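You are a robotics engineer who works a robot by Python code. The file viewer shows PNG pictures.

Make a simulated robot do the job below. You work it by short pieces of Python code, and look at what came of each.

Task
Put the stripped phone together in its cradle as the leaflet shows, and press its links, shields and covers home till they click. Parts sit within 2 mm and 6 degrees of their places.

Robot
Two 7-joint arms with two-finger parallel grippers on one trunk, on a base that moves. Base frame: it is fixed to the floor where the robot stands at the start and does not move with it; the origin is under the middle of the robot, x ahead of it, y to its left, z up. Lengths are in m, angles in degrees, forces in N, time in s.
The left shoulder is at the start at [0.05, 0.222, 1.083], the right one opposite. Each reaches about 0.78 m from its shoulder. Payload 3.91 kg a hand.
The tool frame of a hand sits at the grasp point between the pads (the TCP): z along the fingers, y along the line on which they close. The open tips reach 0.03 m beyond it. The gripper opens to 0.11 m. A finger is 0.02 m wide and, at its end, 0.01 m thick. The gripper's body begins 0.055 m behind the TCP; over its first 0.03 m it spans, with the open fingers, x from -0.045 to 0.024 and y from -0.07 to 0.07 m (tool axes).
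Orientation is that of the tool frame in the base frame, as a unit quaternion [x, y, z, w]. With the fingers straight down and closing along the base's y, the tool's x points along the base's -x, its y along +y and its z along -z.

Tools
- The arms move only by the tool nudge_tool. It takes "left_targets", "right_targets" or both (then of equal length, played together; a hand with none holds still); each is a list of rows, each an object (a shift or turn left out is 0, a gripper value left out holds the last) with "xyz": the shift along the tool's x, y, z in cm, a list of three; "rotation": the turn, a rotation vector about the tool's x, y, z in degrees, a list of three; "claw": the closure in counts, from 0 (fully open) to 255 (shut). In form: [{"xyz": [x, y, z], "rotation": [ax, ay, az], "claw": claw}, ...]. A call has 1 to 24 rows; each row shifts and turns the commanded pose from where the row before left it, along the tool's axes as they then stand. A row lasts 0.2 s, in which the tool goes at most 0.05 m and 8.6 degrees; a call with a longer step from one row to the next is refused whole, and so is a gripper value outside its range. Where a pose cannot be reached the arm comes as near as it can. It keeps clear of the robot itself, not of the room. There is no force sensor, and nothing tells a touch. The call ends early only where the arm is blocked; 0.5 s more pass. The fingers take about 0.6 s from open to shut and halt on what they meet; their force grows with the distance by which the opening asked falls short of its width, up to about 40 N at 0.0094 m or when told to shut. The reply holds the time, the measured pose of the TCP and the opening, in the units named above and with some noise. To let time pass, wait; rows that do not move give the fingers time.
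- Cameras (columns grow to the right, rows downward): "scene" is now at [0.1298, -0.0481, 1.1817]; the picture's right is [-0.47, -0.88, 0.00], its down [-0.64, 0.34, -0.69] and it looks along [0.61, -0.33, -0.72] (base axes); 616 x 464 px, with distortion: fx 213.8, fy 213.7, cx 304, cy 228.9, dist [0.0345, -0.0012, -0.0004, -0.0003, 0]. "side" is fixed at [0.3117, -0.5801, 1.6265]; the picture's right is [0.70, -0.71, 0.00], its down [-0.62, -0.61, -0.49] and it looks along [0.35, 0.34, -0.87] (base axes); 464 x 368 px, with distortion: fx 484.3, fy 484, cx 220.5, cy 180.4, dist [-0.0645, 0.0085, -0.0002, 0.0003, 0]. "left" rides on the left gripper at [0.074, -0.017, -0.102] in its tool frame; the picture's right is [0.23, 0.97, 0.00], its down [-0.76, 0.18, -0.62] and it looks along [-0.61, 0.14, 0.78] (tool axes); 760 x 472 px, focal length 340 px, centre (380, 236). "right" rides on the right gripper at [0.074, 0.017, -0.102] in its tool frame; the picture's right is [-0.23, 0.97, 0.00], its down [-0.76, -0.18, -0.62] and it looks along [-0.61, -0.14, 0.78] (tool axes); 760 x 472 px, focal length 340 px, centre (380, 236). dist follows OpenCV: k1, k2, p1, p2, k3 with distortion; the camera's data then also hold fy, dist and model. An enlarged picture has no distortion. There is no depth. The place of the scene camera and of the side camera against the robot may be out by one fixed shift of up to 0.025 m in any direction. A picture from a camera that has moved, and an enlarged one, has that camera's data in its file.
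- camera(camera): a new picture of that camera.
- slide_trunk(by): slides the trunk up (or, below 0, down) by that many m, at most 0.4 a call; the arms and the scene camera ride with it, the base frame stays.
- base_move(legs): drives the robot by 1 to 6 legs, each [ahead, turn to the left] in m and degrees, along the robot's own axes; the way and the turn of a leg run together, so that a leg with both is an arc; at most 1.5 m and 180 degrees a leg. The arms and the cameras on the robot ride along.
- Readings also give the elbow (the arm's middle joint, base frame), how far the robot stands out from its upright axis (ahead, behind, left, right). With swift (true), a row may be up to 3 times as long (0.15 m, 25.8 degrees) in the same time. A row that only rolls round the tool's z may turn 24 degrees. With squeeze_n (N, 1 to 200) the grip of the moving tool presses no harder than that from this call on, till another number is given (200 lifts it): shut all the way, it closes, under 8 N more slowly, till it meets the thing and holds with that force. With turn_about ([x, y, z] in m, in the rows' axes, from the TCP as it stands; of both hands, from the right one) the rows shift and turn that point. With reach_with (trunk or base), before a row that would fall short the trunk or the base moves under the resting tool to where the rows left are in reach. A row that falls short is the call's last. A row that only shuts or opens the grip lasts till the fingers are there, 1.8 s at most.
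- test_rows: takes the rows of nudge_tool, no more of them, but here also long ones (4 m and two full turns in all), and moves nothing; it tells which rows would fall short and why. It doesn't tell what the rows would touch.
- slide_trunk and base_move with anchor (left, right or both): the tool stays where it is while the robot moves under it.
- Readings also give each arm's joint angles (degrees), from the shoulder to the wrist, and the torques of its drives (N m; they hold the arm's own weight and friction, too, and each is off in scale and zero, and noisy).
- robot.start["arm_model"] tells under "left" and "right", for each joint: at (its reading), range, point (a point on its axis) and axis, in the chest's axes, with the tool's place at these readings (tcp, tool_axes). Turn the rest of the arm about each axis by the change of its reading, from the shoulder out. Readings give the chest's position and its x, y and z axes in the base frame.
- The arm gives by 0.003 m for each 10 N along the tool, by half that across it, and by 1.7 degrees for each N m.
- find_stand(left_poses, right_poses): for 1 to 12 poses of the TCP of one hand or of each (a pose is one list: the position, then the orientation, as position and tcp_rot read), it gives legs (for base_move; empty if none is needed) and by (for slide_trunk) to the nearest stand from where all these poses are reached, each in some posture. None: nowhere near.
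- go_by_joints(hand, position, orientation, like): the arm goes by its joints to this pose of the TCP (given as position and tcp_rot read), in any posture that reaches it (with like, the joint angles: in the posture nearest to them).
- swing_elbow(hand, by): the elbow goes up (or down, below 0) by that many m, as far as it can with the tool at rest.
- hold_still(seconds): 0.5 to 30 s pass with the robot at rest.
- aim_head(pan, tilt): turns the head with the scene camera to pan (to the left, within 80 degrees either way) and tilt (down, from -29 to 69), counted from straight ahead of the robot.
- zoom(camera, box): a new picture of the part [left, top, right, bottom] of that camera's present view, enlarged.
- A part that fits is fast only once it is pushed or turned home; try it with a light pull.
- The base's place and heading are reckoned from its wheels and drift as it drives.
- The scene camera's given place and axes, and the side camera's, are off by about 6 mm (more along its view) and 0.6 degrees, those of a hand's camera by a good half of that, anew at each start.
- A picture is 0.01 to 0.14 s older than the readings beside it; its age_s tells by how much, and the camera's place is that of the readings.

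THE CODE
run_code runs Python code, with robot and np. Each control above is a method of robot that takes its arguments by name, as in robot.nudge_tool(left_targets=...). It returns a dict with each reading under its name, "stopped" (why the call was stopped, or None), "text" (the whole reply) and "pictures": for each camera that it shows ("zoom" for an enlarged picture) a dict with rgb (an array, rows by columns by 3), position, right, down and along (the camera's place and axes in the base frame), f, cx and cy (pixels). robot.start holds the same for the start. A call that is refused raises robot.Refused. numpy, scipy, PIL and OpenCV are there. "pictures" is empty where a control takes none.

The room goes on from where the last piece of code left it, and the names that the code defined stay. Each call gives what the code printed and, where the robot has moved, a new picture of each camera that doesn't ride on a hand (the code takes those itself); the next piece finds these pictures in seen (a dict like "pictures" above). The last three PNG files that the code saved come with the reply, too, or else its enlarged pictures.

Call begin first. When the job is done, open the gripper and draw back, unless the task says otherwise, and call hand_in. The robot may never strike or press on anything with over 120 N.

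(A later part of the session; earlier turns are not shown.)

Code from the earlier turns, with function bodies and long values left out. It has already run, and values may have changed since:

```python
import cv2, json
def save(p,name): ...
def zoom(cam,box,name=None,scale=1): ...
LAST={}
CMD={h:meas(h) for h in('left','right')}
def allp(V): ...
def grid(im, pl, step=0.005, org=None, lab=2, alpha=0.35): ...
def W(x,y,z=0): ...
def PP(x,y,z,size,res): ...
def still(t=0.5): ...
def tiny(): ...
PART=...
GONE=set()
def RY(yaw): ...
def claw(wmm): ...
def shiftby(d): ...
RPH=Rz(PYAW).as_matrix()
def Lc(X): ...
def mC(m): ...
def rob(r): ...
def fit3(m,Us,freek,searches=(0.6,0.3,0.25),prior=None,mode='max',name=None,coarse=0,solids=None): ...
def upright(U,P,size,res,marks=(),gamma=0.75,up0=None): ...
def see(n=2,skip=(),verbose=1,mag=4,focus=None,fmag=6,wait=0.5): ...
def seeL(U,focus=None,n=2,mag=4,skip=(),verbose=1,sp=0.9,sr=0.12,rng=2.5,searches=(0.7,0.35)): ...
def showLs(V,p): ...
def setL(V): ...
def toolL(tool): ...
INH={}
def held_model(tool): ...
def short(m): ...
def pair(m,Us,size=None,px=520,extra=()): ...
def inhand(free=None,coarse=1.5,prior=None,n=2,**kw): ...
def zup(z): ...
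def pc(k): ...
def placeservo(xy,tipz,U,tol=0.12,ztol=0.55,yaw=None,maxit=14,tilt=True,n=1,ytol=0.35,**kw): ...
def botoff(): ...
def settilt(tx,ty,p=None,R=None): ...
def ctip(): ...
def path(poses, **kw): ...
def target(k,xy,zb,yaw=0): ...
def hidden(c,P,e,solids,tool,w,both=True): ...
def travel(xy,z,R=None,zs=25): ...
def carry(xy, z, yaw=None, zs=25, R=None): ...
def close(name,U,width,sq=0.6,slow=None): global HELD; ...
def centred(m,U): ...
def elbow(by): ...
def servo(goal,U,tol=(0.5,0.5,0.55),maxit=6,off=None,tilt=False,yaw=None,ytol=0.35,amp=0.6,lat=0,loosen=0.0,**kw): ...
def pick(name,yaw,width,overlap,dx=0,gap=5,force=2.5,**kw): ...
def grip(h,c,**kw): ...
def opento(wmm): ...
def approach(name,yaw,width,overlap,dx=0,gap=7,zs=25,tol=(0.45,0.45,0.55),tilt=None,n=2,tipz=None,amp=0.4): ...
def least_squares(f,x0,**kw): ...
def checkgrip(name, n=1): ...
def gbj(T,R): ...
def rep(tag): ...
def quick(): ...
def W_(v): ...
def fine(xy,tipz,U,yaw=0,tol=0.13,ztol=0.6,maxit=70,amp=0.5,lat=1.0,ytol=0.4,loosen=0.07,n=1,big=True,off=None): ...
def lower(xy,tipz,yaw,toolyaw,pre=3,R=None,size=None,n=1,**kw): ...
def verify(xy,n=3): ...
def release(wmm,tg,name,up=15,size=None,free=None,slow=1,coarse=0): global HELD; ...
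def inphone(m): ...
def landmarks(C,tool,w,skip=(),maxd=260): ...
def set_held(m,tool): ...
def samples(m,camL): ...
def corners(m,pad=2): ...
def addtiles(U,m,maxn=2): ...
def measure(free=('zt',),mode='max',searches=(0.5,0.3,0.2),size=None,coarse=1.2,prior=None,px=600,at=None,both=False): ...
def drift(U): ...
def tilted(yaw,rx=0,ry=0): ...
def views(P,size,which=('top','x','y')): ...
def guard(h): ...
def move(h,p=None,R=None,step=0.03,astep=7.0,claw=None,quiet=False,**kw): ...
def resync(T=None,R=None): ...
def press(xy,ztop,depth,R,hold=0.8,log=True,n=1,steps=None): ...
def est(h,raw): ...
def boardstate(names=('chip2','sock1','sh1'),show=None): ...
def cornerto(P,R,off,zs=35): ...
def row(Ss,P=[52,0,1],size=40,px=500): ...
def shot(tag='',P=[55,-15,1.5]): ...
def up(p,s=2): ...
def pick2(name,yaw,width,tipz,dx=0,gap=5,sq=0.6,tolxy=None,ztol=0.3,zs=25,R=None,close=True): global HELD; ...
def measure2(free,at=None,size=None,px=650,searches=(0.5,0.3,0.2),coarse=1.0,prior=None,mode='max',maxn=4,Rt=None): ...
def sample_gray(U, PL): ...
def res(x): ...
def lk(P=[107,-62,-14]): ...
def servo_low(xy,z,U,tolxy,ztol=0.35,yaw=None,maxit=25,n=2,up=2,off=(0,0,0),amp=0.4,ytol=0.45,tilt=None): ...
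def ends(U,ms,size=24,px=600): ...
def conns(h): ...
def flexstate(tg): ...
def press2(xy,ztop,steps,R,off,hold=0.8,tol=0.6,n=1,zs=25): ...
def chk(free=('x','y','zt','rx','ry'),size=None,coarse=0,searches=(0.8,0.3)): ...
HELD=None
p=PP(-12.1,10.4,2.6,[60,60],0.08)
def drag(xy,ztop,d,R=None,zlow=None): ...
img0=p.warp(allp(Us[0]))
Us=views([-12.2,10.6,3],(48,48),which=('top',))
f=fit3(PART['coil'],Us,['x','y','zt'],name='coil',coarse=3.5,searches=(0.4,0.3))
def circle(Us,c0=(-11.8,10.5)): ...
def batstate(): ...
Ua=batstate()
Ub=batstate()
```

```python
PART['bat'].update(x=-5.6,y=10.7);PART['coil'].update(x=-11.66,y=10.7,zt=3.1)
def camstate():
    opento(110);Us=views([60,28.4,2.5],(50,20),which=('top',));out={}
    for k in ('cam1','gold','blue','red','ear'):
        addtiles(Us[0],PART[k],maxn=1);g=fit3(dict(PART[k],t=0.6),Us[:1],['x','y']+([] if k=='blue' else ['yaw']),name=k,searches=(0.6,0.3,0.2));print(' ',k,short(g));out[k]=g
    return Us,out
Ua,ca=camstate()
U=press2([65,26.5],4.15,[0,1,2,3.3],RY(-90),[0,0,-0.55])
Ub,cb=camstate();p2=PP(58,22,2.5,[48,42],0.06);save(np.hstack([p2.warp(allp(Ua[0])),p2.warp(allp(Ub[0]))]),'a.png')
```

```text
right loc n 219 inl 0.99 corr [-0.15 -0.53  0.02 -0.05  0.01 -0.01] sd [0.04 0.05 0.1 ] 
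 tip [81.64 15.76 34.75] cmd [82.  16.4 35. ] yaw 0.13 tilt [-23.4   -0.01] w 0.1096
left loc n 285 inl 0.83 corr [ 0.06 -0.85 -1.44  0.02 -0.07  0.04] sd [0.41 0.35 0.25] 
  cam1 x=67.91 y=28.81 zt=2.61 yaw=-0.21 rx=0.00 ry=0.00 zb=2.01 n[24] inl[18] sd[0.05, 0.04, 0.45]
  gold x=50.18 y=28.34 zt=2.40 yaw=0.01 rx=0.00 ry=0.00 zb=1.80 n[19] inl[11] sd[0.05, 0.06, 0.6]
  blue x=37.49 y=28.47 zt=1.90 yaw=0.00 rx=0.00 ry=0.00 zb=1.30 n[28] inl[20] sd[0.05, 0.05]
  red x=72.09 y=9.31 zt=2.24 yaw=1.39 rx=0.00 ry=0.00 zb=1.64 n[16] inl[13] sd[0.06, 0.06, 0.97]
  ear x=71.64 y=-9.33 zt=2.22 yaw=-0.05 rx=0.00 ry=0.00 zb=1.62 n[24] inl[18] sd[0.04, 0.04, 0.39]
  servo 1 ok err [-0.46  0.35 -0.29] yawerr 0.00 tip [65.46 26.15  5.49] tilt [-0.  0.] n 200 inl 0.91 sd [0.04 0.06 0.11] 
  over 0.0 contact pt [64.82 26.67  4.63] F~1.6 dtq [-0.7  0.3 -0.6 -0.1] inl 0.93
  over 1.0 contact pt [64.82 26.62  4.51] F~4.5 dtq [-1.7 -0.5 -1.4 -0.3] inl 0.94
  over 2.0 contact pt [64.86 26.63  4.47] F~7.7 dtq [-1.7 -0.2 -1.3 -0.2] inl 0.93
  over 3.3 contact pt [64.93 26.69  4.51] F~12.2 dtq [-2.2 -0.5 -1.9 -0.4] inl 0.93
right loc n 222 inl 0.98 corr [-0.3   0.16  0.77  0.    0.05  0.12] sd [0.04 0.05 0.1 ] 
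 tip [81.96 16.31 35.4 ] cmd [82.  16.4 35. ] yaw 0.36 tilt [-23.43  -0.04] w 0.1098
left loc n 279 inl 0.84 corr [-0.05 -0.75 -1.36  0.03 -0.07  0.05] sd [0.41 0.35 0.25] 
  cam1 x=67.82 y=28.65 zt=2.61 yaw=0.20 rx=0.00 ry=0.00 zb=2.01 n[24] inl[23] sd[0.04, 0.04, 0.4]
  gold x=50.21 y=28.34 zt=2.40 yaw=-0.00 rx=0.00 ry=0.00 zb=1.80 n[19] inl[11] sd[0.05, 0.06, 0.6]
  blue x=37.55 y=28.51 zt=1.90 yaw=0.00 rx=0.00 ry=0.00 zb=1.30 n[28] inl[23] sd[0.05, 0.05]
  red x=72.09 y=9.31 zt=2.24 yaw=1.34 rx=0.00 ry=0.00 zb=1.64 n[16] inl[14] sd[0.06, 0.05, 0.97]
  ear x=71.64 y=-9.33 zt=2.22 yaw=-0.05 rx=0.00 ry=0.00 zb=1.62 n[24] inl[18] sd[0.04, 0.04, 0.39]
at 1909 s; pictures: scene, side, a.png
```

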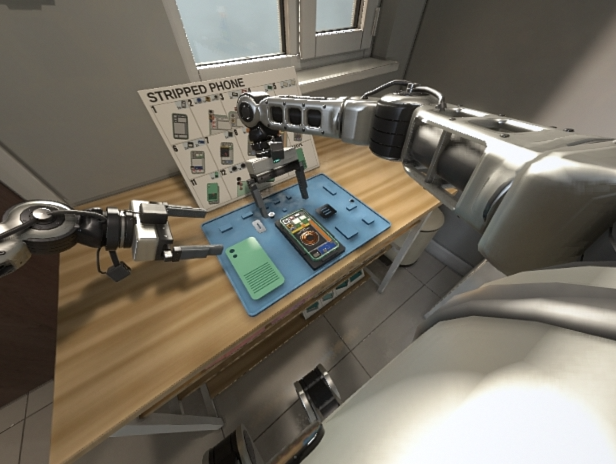

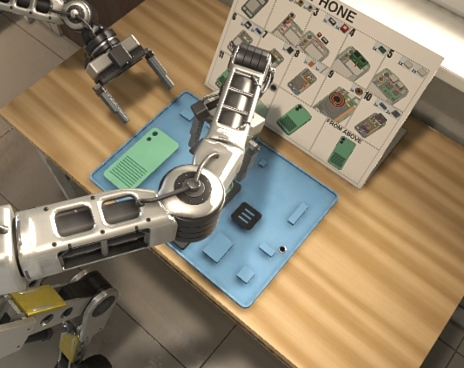

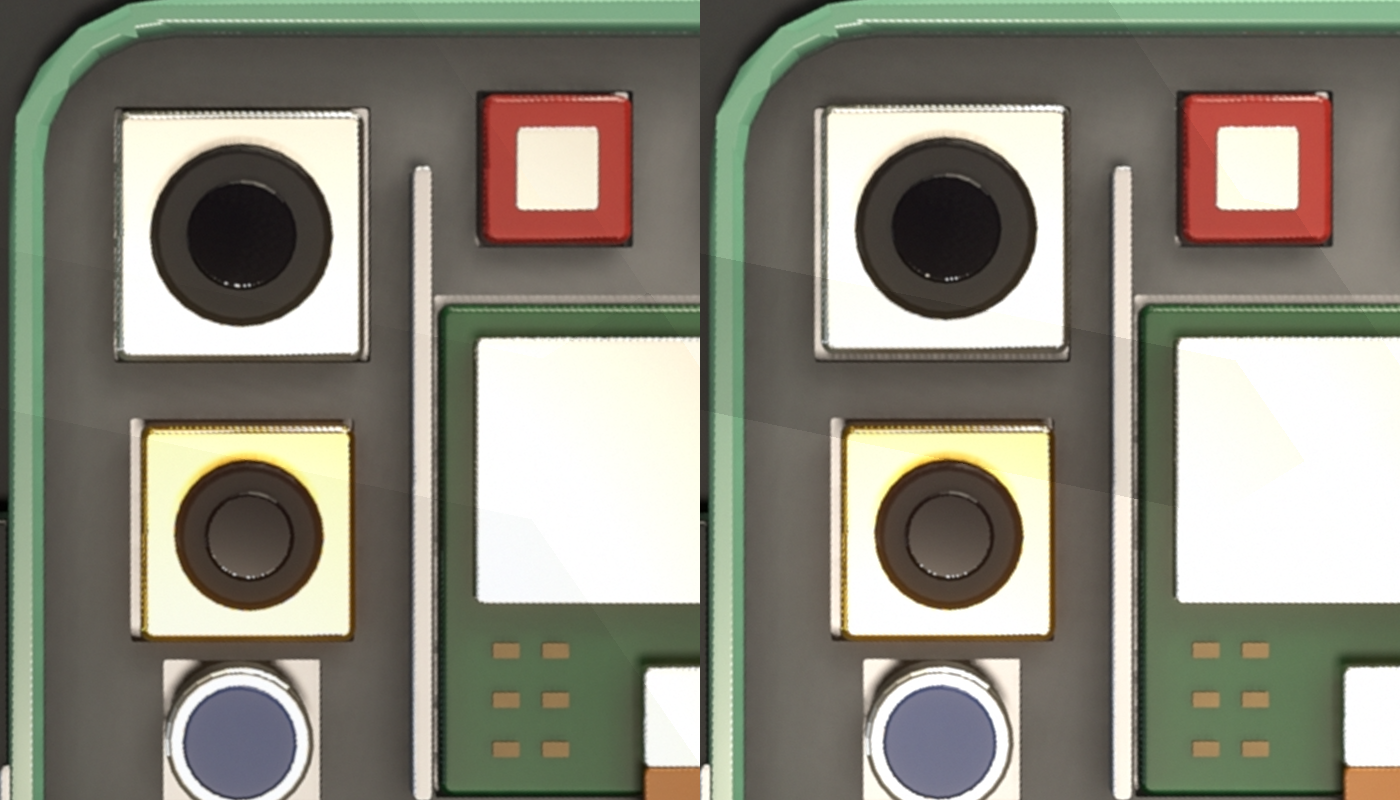

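```python
PART['cam1'].update(x=68.25,y=28.2);GONE.discard('bat')
def pick3(name,yaw,width,tipz,dx=0,gap=5,ztol=0.3,tilt=0.35,zs=28,n=3,force=1,size=None,tolxy=None,doclose=True):
    global HELD
    m=PART[name];ax=(RPH.T@RY(yaw).apply([1,0,0]))[:2];xy=np.array([m['x'],m['y']])-ax*dx
    if ctip()[2]<zs: zup(zs)
    opento(min(110,width+gap));ztop=m['zt']+m.get('up',0)
    travel(xy,ztop+8,RY(yaw),zs);U=see(n=n)
    U=servo([*xy,ztop+2.5],U,tol=(0.7,0.7,0.8),yaw=yaw,n=n)
    if tolxy is None: tolxy=(0.35,0.6) if abs(ax[1])>0.7 else (0.6,0.35)
    U=servo_low(xy,tipz,U,tolxy,ztol=ztol,yaw=yaw,maxit=40,n=n,tilt=tilt,amp=0.25)
    if not U['ok'] or not doclose: tiny();return U
    grip('right',255,squeeze_n=1);still(0.8)
    if force>1: grip('right',255,squeeze_n=force);still(0.5)
    U=see(n=n);HELD=name;set_held(centred(m,U),U['tool']);print('w',LAST['right_width'],'off',INH['off'].round(2));return U
U=pick3('cov1',-90,43.9,-11.5)
U,V,f=chk(('x','y','zt','yaw','rx','ry'),coarse=1.2,searches=(0.5,0.3))
```

```text
right loc n 156 inl 0.90 corr [0.03 0.22 0.41 0.14 0.1  0.04] sd [0.05 0.03 0.09] 
 tip [ 48.1  -91.75  -1.74] cmd [ 48.01 -90.36  -1.3 ] yaw -89.76 tilt [-0.25  0.51] w 0.0488
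  servo 2 ok err [-0.55  0.21 -0.22] yawerr -0.22 tip [ 48.56 -90.57  -6.58] tilt [-0.1  0.3] n 139 inl 0.91 sd [0.05 0.03 0.1 ] 
  low 6 True err [-0.12  0.1  -0.1 ] yawerr -0.17 tip [ 48.13 -90.46 -11.4 ] tilt [ 0.1 -0.1] inl 0.96 sd [0.05 0.03 0.09]
right loc n 133 inl 0.94 corr [-0.44 -0.09  0.54  0.1   0.15  0.05] sd [0.04 0.03 0.09] 
 tip [ 48.02 -90.46 -11.32] cmd [ 48.72 -89.36 -11.28] yaw -89.88 tilt [-0.01  0.14] w 0.0436
w 0.0436 off [ 0.1  -0.05 -1.6 ]
pred x=48.00 y=-90.37 zt=-9.07 yaw=0.01 rx=-0.09 ry=-0.05 zb=-9.92
fit  x=48.17 y=-90.44 zt=-8.96 yaw=0.29 rx=0.11 ry=-0.01 zb=-9.81 n[32, 12] inl[31, 12] sd[0.06, 0.06, 0.09, 0.14, 0.17, 0.18] w 0.0436 above nominal tip 1.29
at 1930 s; pictures: scene, side, a.png
```

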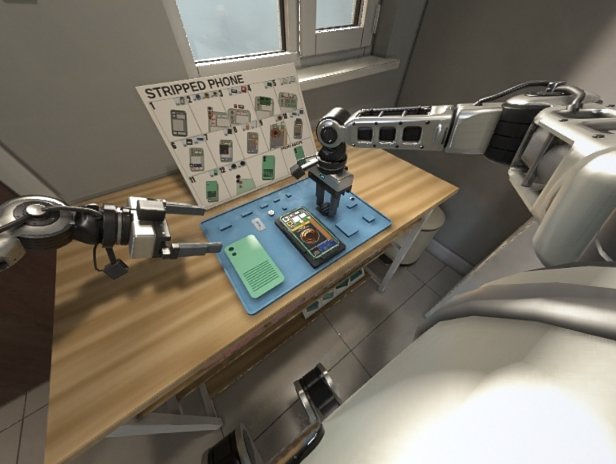

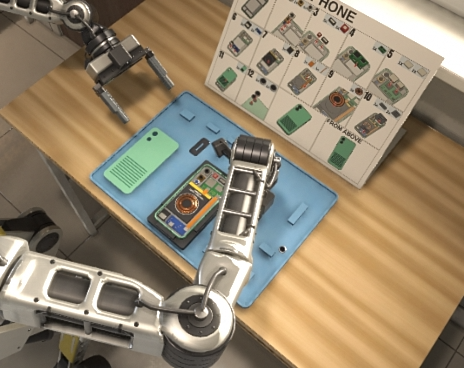

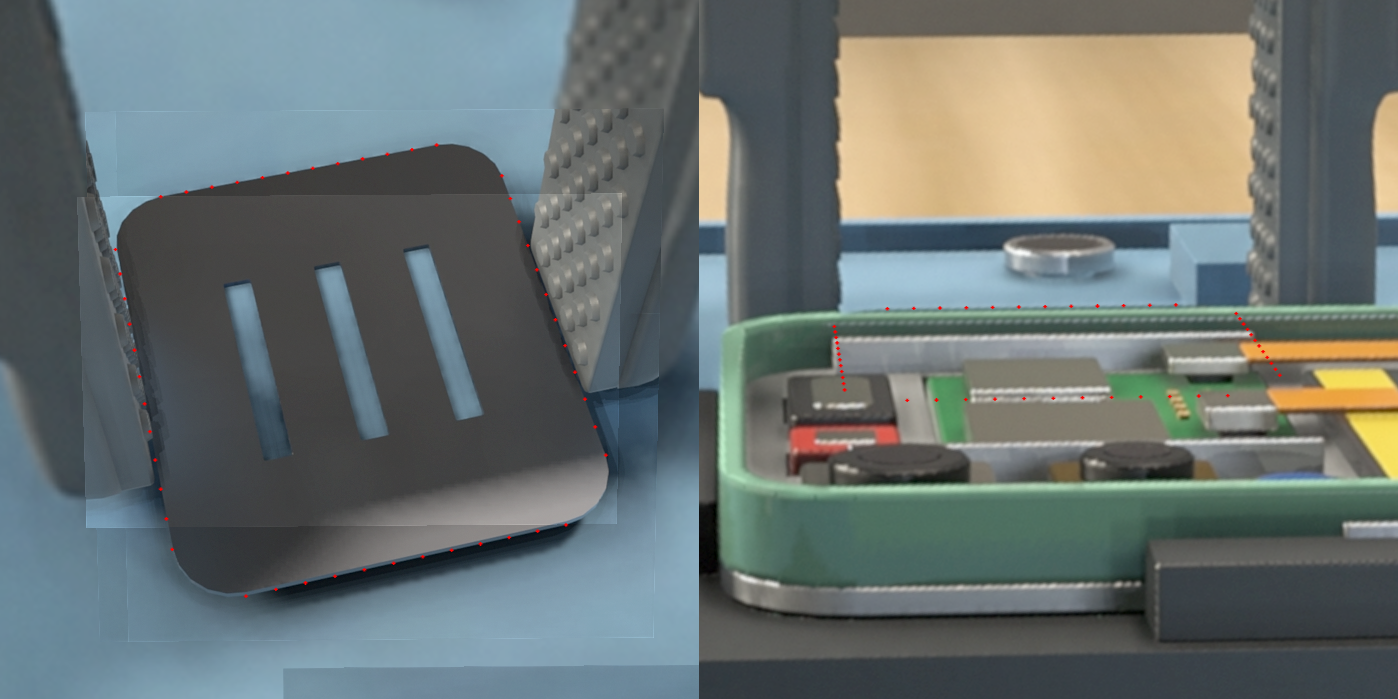

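```python
path([(ctip()+[0,0,5],CMD['right'][1],5)])
travel((53,-5.7),22,RY(-90),zs=22)
U,V,f=chk(('x','y','zt','yaw','rx','ry'),coarse=1.2,searches=(0.5,0.3))
save(upright(V,mC(f),56,56/1400)[500:900],'b.png')
```

```text
pred x=52.13 y=-8.26 zt=23.61 yaw=-0.00 rx=-0.08 ry=-0.09 zb=22.77
fit  x=52.24 y=-8.50 zt=23.46 yaw=0.29 rx=0.21 ry=0.00 zb=22.62 n[33, 32] inl[31, 32] sd[0.04, 0.04, 0.03, 0.12, 0.05, 0.12] w 0.0436 above nominal tip 1.03
at 1934 s; pictures: scene, side, a.png, b.png
```

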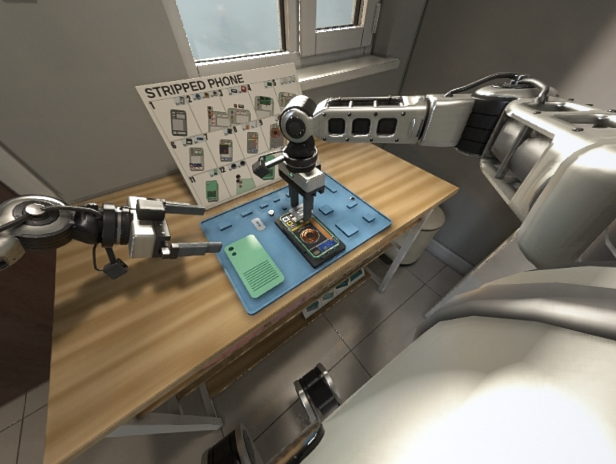

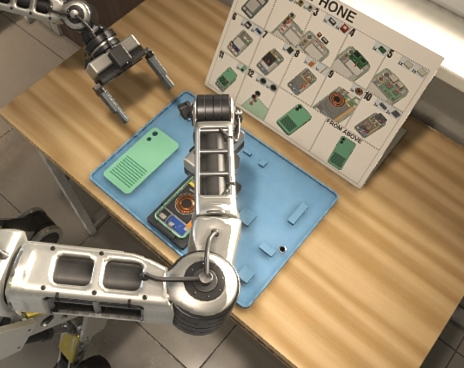

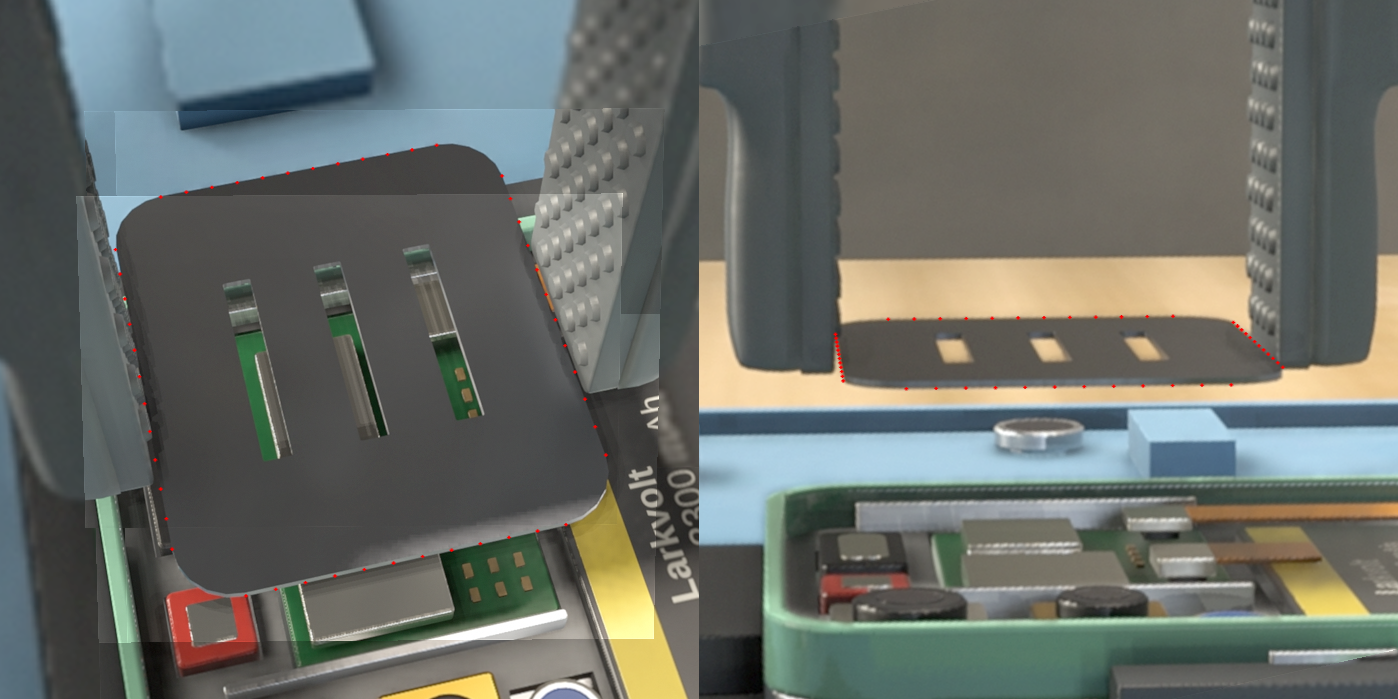

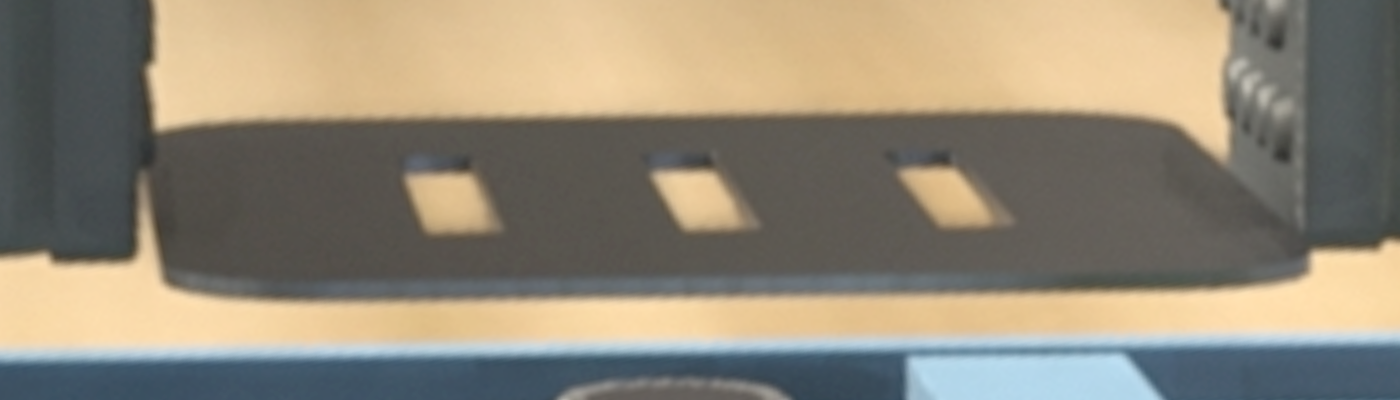

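```python
set_held(f,U['tool']);print(INH['off'])
xy=np.array([53.0,-5.7])
U=lower(xy,4.85,0,-90,n=2,tol=0.2,ztol=0.38,ytol=0.35,pre=3,size=75,amp=0.3,lat=0.7)
U,V,f=chk(('x','y','zt','yaw','rx','ry'),searches=(0.4,0.25))
```

```text
[-0.1344  0.0578 -1.4537]
  servo 1 ok err [-0.02  0.38 -0.19] yawerr -0.29 tip [52.97 -5.95  8.04] tilt [0.1 0.1] n 218 inl 0.94 sd [0.03 0.03 0.12] 
  fine 11 ok err [0.2  0.03 0.05] yawerr -0.24 tip [52.74 -5.6   4.8 ] tilt [ 0.1 -0.1] n 205 inl 0.93 sd [0.03 0.03 0.12] 
now x=52.80 y=-5.73 zt=6.68 yaw=0.24 rx=0.09 ry=-0.03 zb=5.83 | drift along y 0.02 n[33] inl[26] sd[0.04]
pred x=52.79 y=-5.73 zt=6.68 yaw=0.25 rx=0.09 ry=-0.03 zb=5.83
fit  x=52.78 y=-5.77 zt=6.55 yaw=0.08 rx=0.01 ry=0.22 zb=5.71 n[33, 31] inl[24, 29] sd[0.04, 0.04, 0.03, 0.13, 0.07, 0.14] w 0.0436 above nominal tip 0.91
at 1953 s; pictures: scene, side, a.png
```

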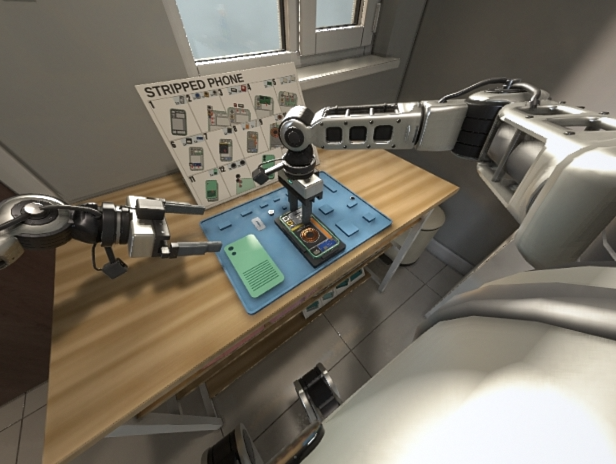

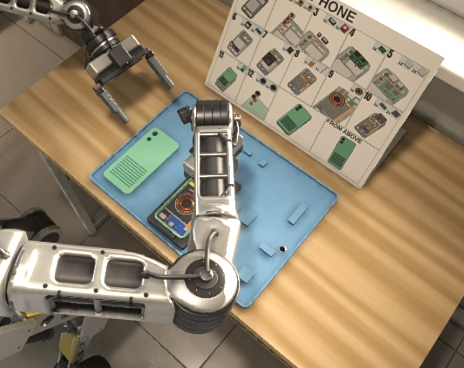

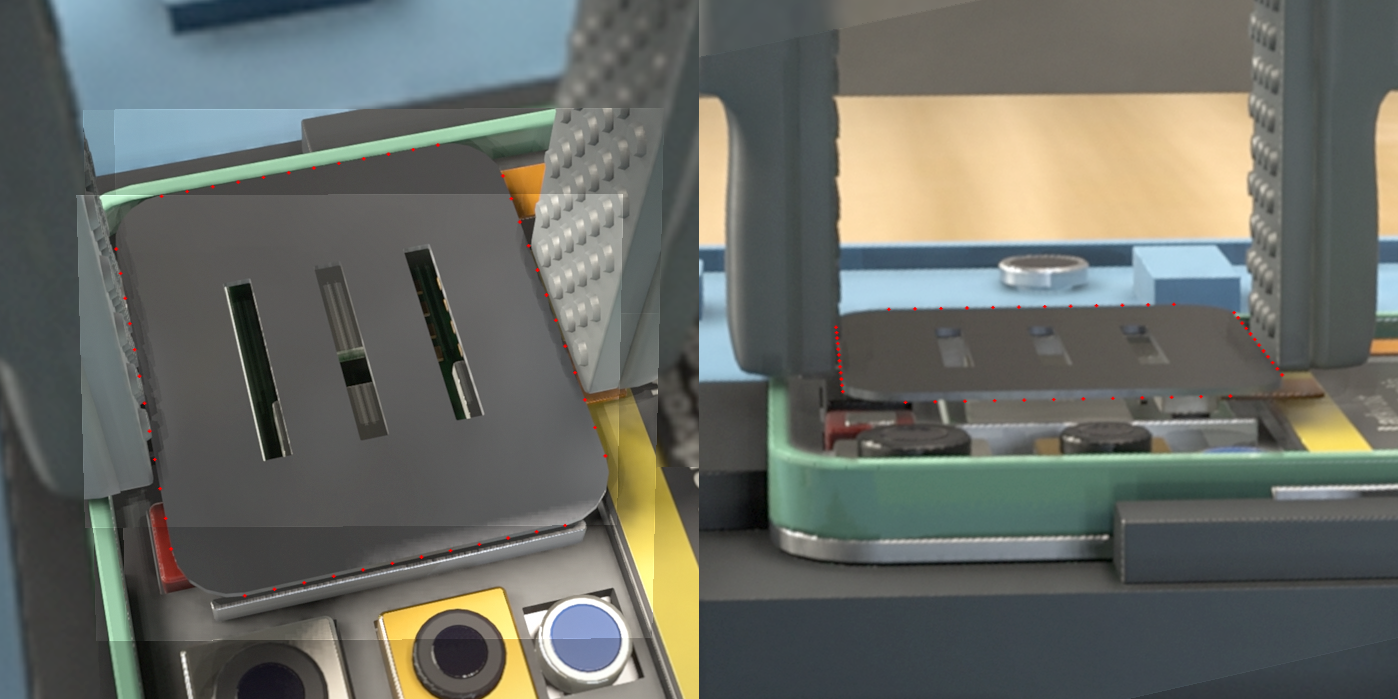

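```python
tg=dict(PART['cov1'],x=52.8,y=-5.75,zt=4.25,yaw=0.1,rx=0,ry=0);tg.pop('q',None)
grip('right',claw(47.8),squeeze_n=1);still(1.0);print(LAST['right_width']);shiftby([0,0,22]);HELD=None;PART['cov1']=tg;GONE.add('cov1')
def covstate(name,which=('top','y'),coarse=0,searches=(0.7,0.3,0.2),free=('x','y','zt','yaw','rx','ry')):
    opento(110);m=PART[name];Us=views(mC(m),(m['lx'],m['ly']) if 'lx' in m else (2*m['r'],2*m['r']),which=which)
    f=fit3(m,Us,list(free),name=name,searches=searches,coarse=coarse);print(name,short(f));save(pair(f,Us,px=520),'a.png');return Us,f
Us,c0=covstate('cov1',coarse=1.0)
```

```text
0.0477
right loc n 176 inl 0.98 corr [-0.41 -0.49  0.36 -0.05  0.02  0.08] sd [0.05 0.06 0.1 ] 
 tip [ 74.62 -18.31  35.62] cmd [ 74.8  -17.75  35.  ] yaw 0.20 tilt [-23.17  -0.07] w 0.1099
right loc n 273 inl 0.93 corr [-0.29 -0.43  0.22 -0.07  0.1  -0.  ] sd [0.04 0.04 0.09] 
 tip [ 51.56 -12.01  35.29] cmd [ 52.8  -10.75  35.  ] yaw -89.93 tilt [-0.25  0.07] w 0.1099
left loc n 233 inl 0.88 corr [-0.19 -0.31 -1.19  0.04 -0.1   0.07] sd [0.48 0.34 0.25] 
cov1 x=52.85 y=-5.67 zt=4.65 yaw=0.23 rx=-0.96 ry=-0.00 zb=3.81 n[48, 39, 28] inl[47, 25, 25] sd[0.02, 0.02, 0.03, 0.09, 0.06, 0.15]
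at 1964 s; pictures: scene, side, a.png
```

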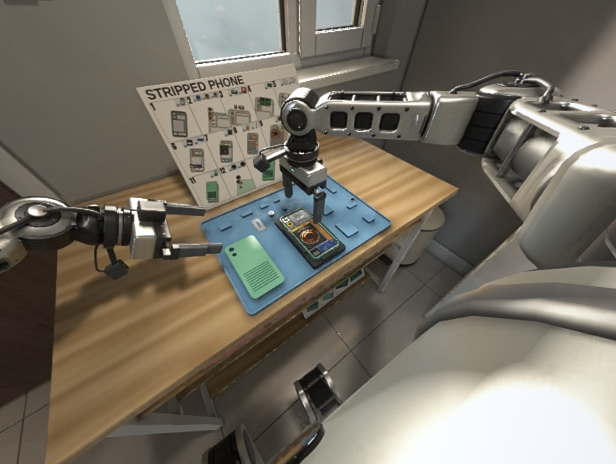

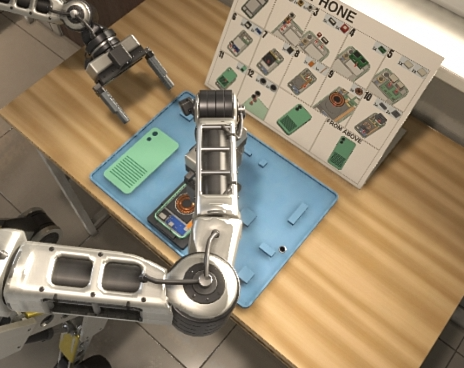

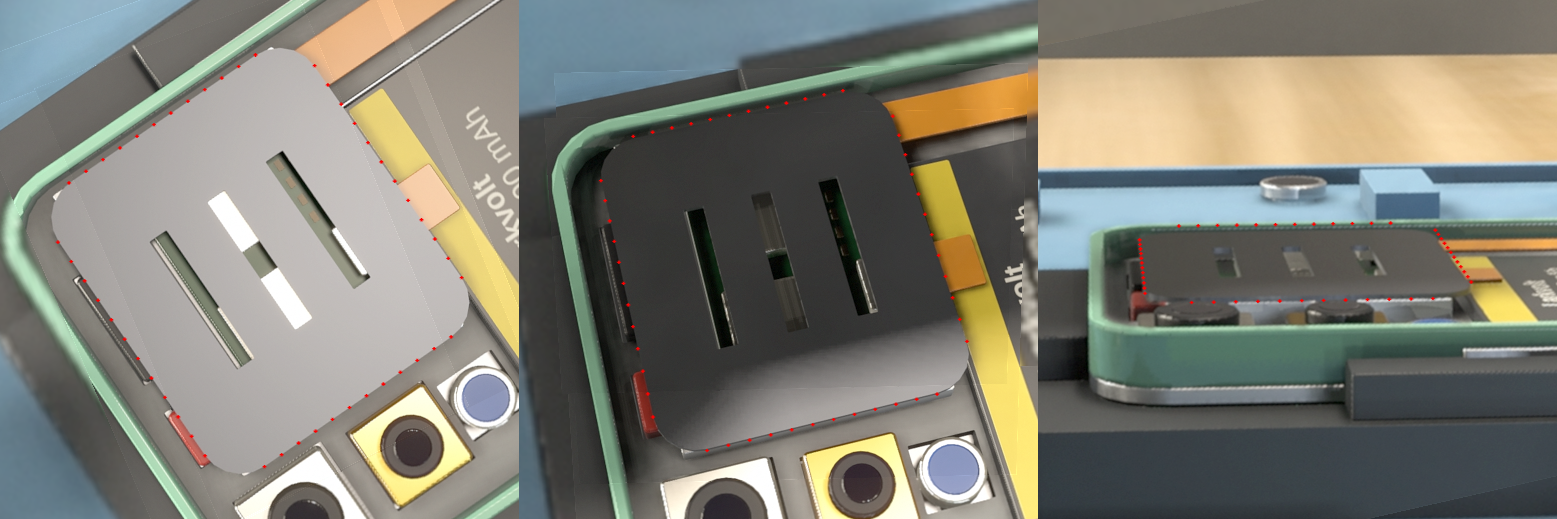

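```python
PART['cov1'].update(x=c0['x'],y=c0['y'],yaw=c0['yaw'],zt=4.25)
def sideim(V,P,size=36,px=1400,h=260): return upright(V,np.array(P,float),size,size/px)[px//2-h//2:px//2+h//2,:px-1]
def topim(U,P,size,res=0.05):
    p=PP(P[0],P[1],P[2],size,res);return p.warp(allp(U))
b0=sideim(Us[-1],[60,18.5,4]);t0=topim(Us[0],[53,-5.7,4.2],[54,56],0.08)
U=press2([53,-5.7],4.25,[0,1,2,3.5,5.5],RY(-90),[0,0,-0.55])
Us1,c1=covstate('cov1',free=('x','y','yaw'))
save(np.vstack([b0,sideim(Us1[-1],[60,18.5,4])]),'b.png');save(np.hstack([t0,topim(Us1[0],[53,-5.7,4.2],[54,56],0.08)]),'c.png')
print(short(fit3(PART['cov1'],Us[:1],['x','y','yaw'],name='cov1',searches=(0.6,0.3))));print(short(fit3(PART['cov1'],Us1[:1],['x','y','yaw'],name='cov1',searches=(0.6,0.3))))
```

```text
servo 3 ok err [-0.25  0.11  0.41] yawerr 0.00 tip [53.25 -5.81  4.89] tilt [-0.2  0.1] n 236 inl 0.94 sd [0.02 0.03 0.1 ] 
  over 0.0 contact pt [51.77 -5.89  4.62] F~1.2 dtq [ 0.  -0.1  0.  -0. ] inl 0.96
  over 1.0 contact pt [51.84 -5.94  4.38] F~3.8 dtq [-0.8 -0.4 -0.7  0.1] inl 0.96
  over 2.0 contact pt [53.57 -5.88  3.75] F~5.0 dtq [-2.3 -0.4 -1.6  0.9] inl 0.93
  over 3.5 contact pt [53.51 -5.71  4.35] F~12.0 dtq [-3.1 -0.1 -2.3  0.3] inl 0.97
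  over 5.5 contact pt [53.53 -5.72  4.27] F~18.4 dtq [-3.6 -1.1 -2.8 -0.5] inl 0.96
right loc n 160 inl 0.99 corr [ 0.17 -0.32  0.35 -0.03 -0.02  0.07] sd [0.05 0.05 0.1 ] 
 tip [ 74.67 -18.4   34.53] cmd [ 74.85 -17.67  35.  ] yaw 0.19 tilt [-23.38  -0.09] w 0.11
right loc n 247 inl 0.94 corr [ 0.19 -0.18  0.5  -0.05 -0.01 -0.16] sd [0.04 0.04 0.11] 
 tip [ 51.93 -11.96  35.37] cmd [ 52.85 -10.67  35.  ] yaw -90.32 tilt [-0.01  0.07] w 0.11
left loc n 231 inl 0.88 corr [-0.08 -0.32 -1.19  0.04 -0.09  0.06] sd [0.49 0.34 0.25] 
cov1 x=52.85 y=-5.91 zt=4.25 yaw=0.12 rx=0.00 ry=0.00 zb=3.40 n[24, 21, 24] inl[23, 20, 20] sd[0.04, 0.03, 0.14]
x=52.83 y=-5.71 zt=4.25 yaw=0.18 rx=0.00 ry=0.00 zb=3.40 n[48] inl[48] sd[0.02, 0.03, 0.1]
x=53.23 y=-5.86 zt=4.25 yaw=0.33 rx=0.00 ry=0.00 zb=3.40 n[31] inl[26] sd[0.09, 0.03, 0.18]
at 1991 s; pictures: scene, side, a.png, b.png, c.png
```

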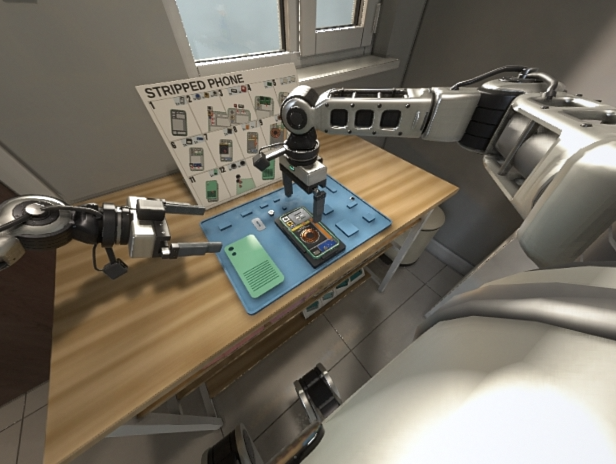

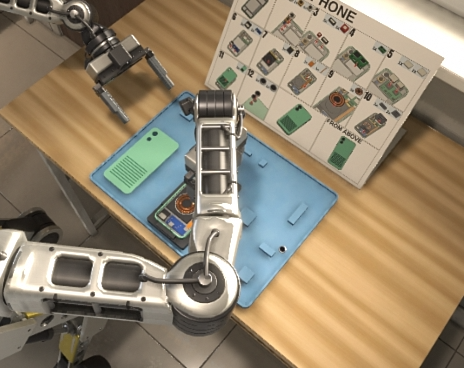

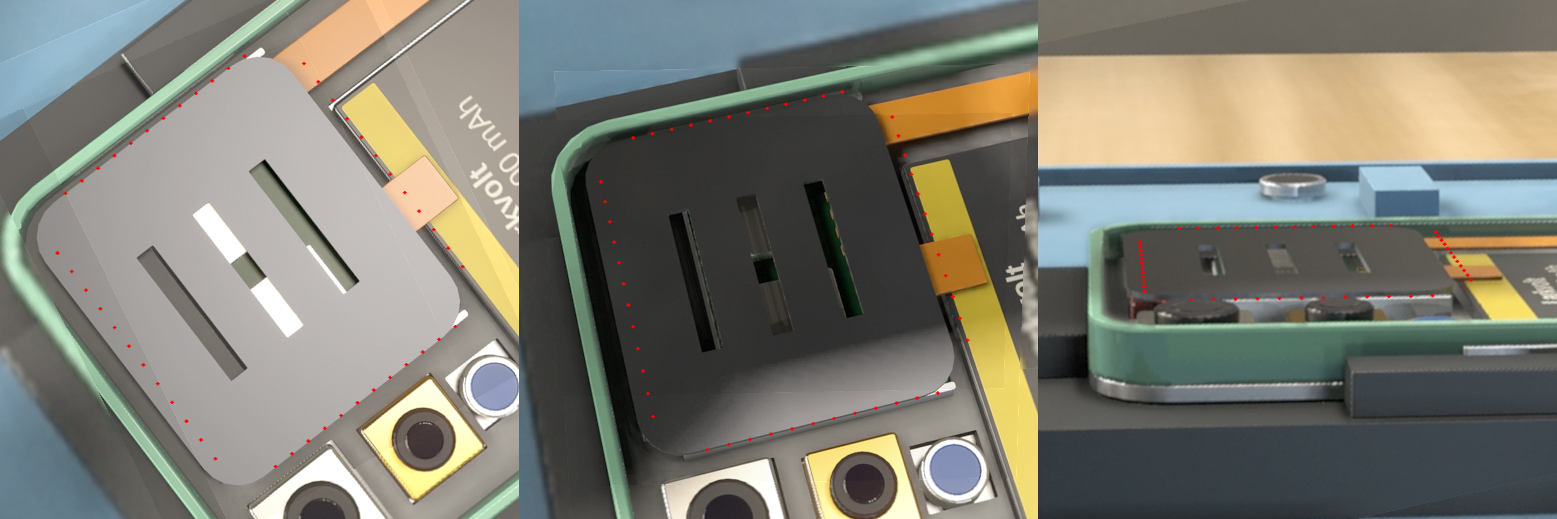

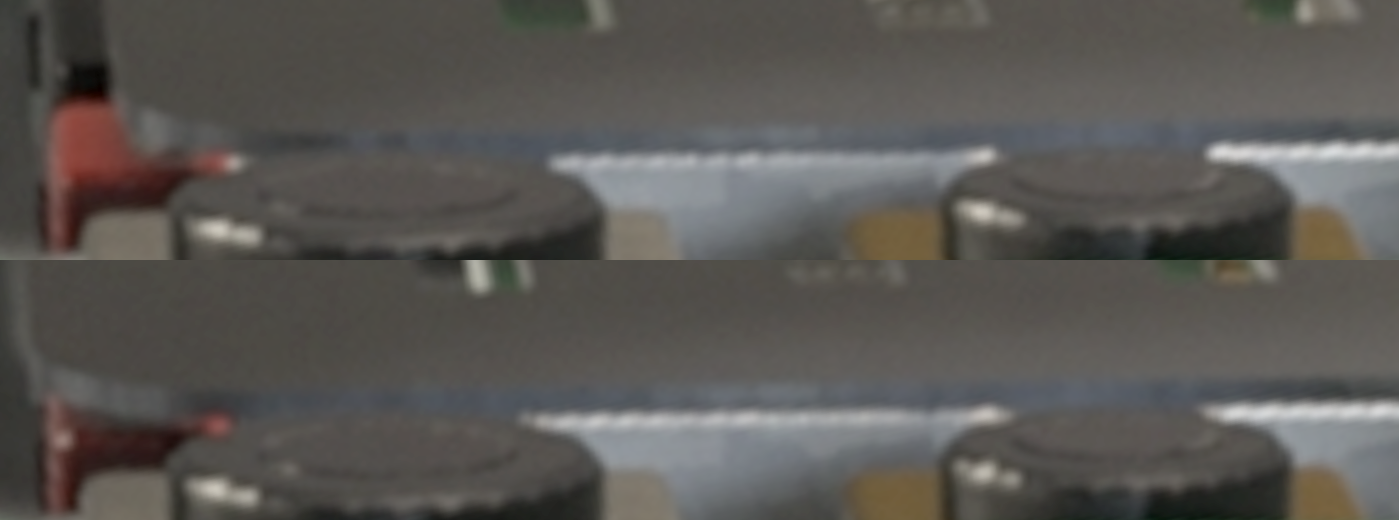

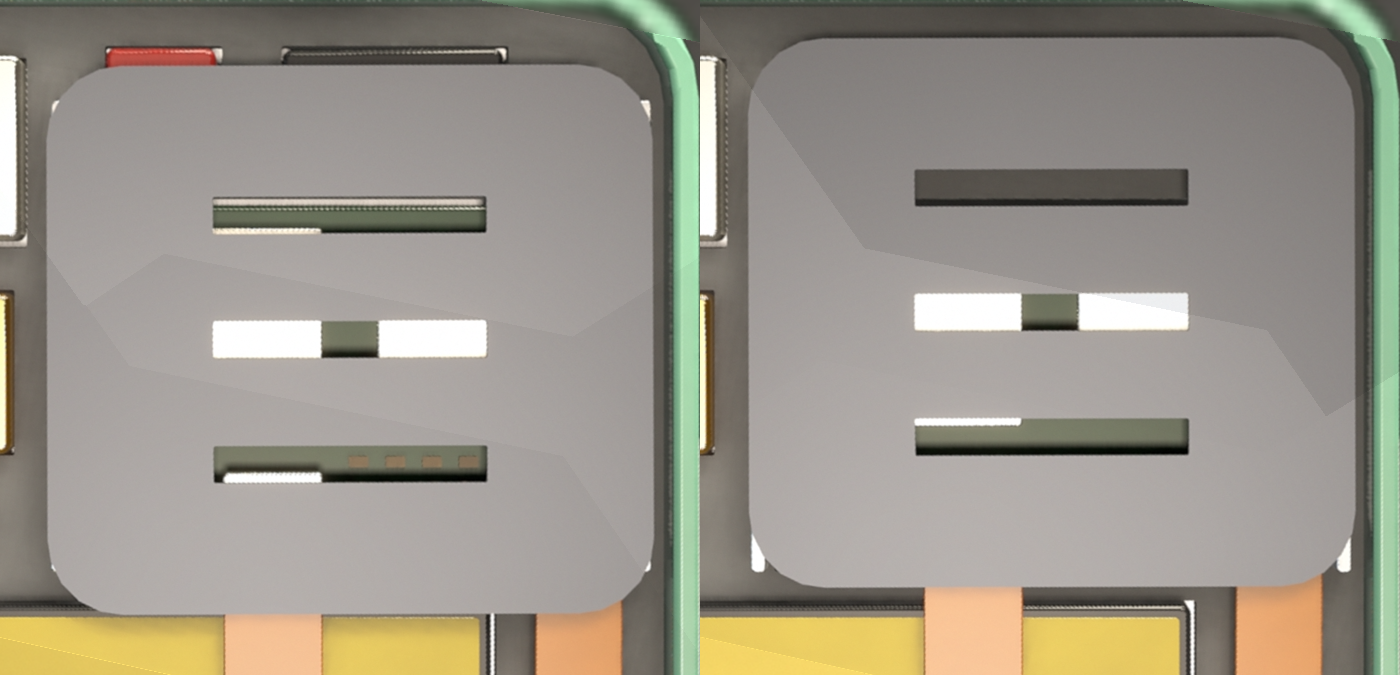

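```python
PART['cov1'].update(x=55.05,y=-5.85,yaw=0.1,zt=4.3)
c1=fit3(PART['cov1'],Us1[:1],['x','y','yaw'],name='cov1',searches=(0.6,0.3));print(short(c1))
drag((56,-5.8),4.3,(-3,0))
Us2,c2=covstate('cov1',which=('top',),free=('x','y','yaw'),coarse=0)
print(short(fit3(PART['cov1'],Us2[:1],['x','y','yaw'],name='cov1',searches=(0.6,0.3))))
save(np.hstack([topim(Us1[0],[53,-5.7,4.2],[54,56],0.08),topim(Us2[0],[53,-5.7,4.2],[54,56],0.08)]),'a.png')
```

```text
x=55.01 y=-5.84 zt=4.30 yaw=0.14 rx=0.00 ry=0.00 zb=3.45 n[48] inl[48] sd[0.02, 0.03, 0.09]
  servo 1 ok err [-0.34  0.23 -0.49] yawerr 0.00 tip [56.34 -6.03  5.79] tilt [-0.1  0.2] n 229 inl 0.96 sd [0.02 0.03 0.11] 
   [56.92 -5.18  4.75] [-0.1 -0.   0.1 -0. ]
   [56.84 -5.27  3.89] [ 0.  -0.7 -0.2  0. ]
   [56.85 -5.27  3.79] [-1.   0.4 -0.6 -0. ]
  moved [-2.38 -0.42 -0.09]
right loc n 179 inl 0.98 corr [-0.2  -0.5   0.07 -0.05  0.01  0.07] sd [0.05 0.05 0.1 ] 
 tip [ 76.52 -18.52  35.15] cmd [ 77.05 -17.85  35.  ] yaw 0.15 tilt [-23.42  -0.08] w 0.11
left loc n 237 inl 0.89 corr [-0.06 -0.57 -1.34  0.04 -0.1   0.06] sd [0.47 0.35 0.25] 
cov1 x=55.04 y=-5.82 zt=4.30 yaw=0.22 rx=0.00 ry=0.00 zb=3.45 n[48, 43] inl[48, 37] sd[0.02, 0.03, 0.09]
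x=55.03 y=-5.82 zt=4.30 yaw=0.18 rx=0.00 ry=0.00 zb=3.45 n[48] inl[48] sd[0.02, 0.03, 0.1]
at 2011 s; pictures: scene, side, a.png
```

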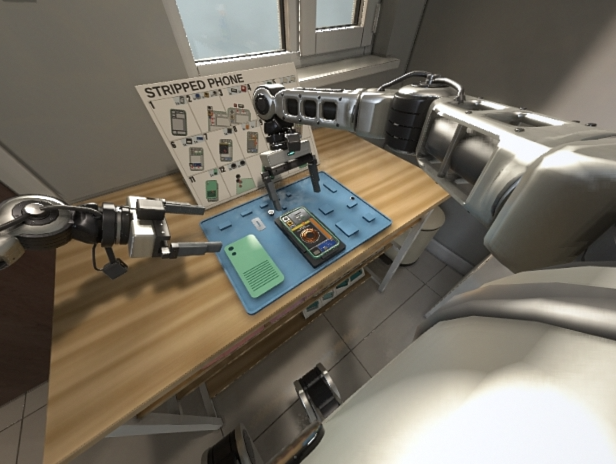

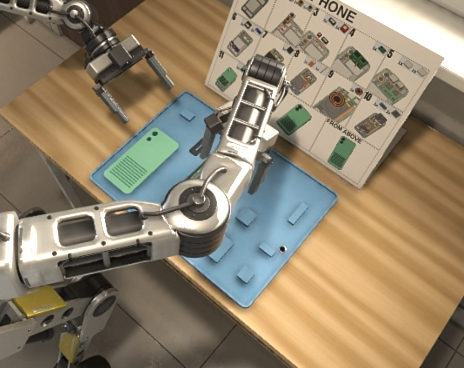

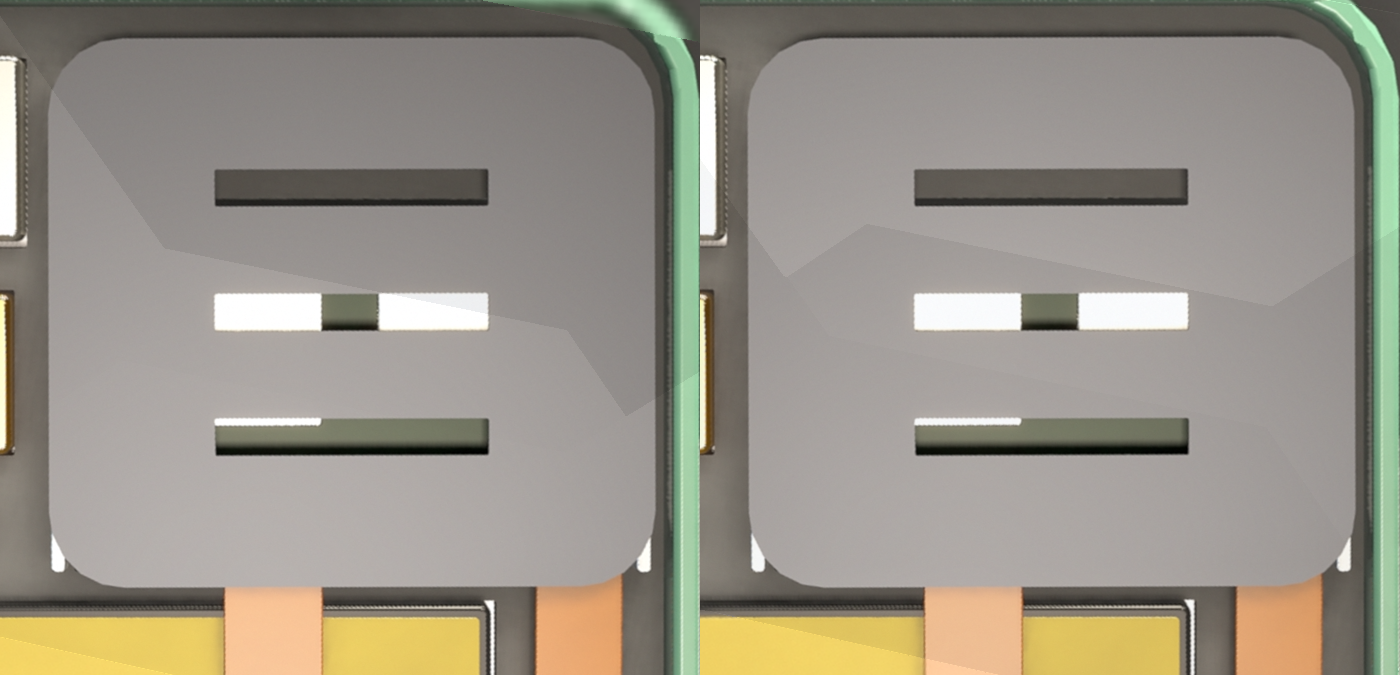

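```python
PART['cov1'].update(x=55.02,y=-5.83,yaw=0.1,zt=4.3,t=0.85);GONE.discard('cov1');GONE.update(['red','ear'])
m=PART['cov2'];Us=[]
for xy_,z_,R_ in (((116,88),20,RY(0)),((111,92),20,RY(90)),((105,80),20,RY(45))):
    travel(xy_,z_,R_,zs=35);U=see(n=3,focus=mC(m));addtiles(U,m,maxn=4);Us.append(U)
f=fit3(dict(m,t=0.8,zt=-16.05),Us,['x','y','zt','yaw','lx','ly'],name='cov2',searches=(0.7,0.3,0.2));print(short(f),f['lx'],f['ly'])
p=PP(111.4,88,-16.05,[56,30],0.06);save(np.hstack([grid(p.warp(allp(u)),p,0.002,W(0,0),1,0.1) for u in Us[:2]]),'a.png')
z=zoom('side',[345,85,405,133]);save(cv2.resize(z['rgb'],None,fx=2,fy=2,interpolation=cv2.INTER_CUBIC),'b.png')
```

```text
right loc n 258 inl 0.91 corr [-0.04 -0.69  0.91  0.04  0.05  0.13] sd [0.06 0.04 0.12] 
 tip [115.3   86.91  19.95] cmd [116.  88.  20.] yaw 0.24 tilt [-0.14  0.18] w 0.11
right loc n 129 inl 0.88 corr [-0.25  0.05  0.51  0.09  0.02  0.01] sd [0.05 0.06 0.16] 
 tip [110.25  92.68  20.78] cmd [111.  92.  20.] yaw 90.01 tilt [-0.21  0.02] w 0.11
right loc n 159 inl 0.88 corr [ 0.5  -0.2   0.35  0.11  0.03  0.11] sd [0.06 0.05 0.13] 
 tip [104.67  80.68  20.04] cmd [105.  80.  20.] yaw 45.26 tilt [-0.05  0.17] w 0.11
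x=111.40 y=87.96 zt=-16.04 yaw=-1.41 zb=-16.84 n[42, 42, 42] inl[40, 35, 42] sd[0.03, 0.02, 0.06, 0.07, 0.05, 0.03] 48.433968276534145 21.91753812127215
at 2021 s; pictures: scene, side, a.png, b.png
```

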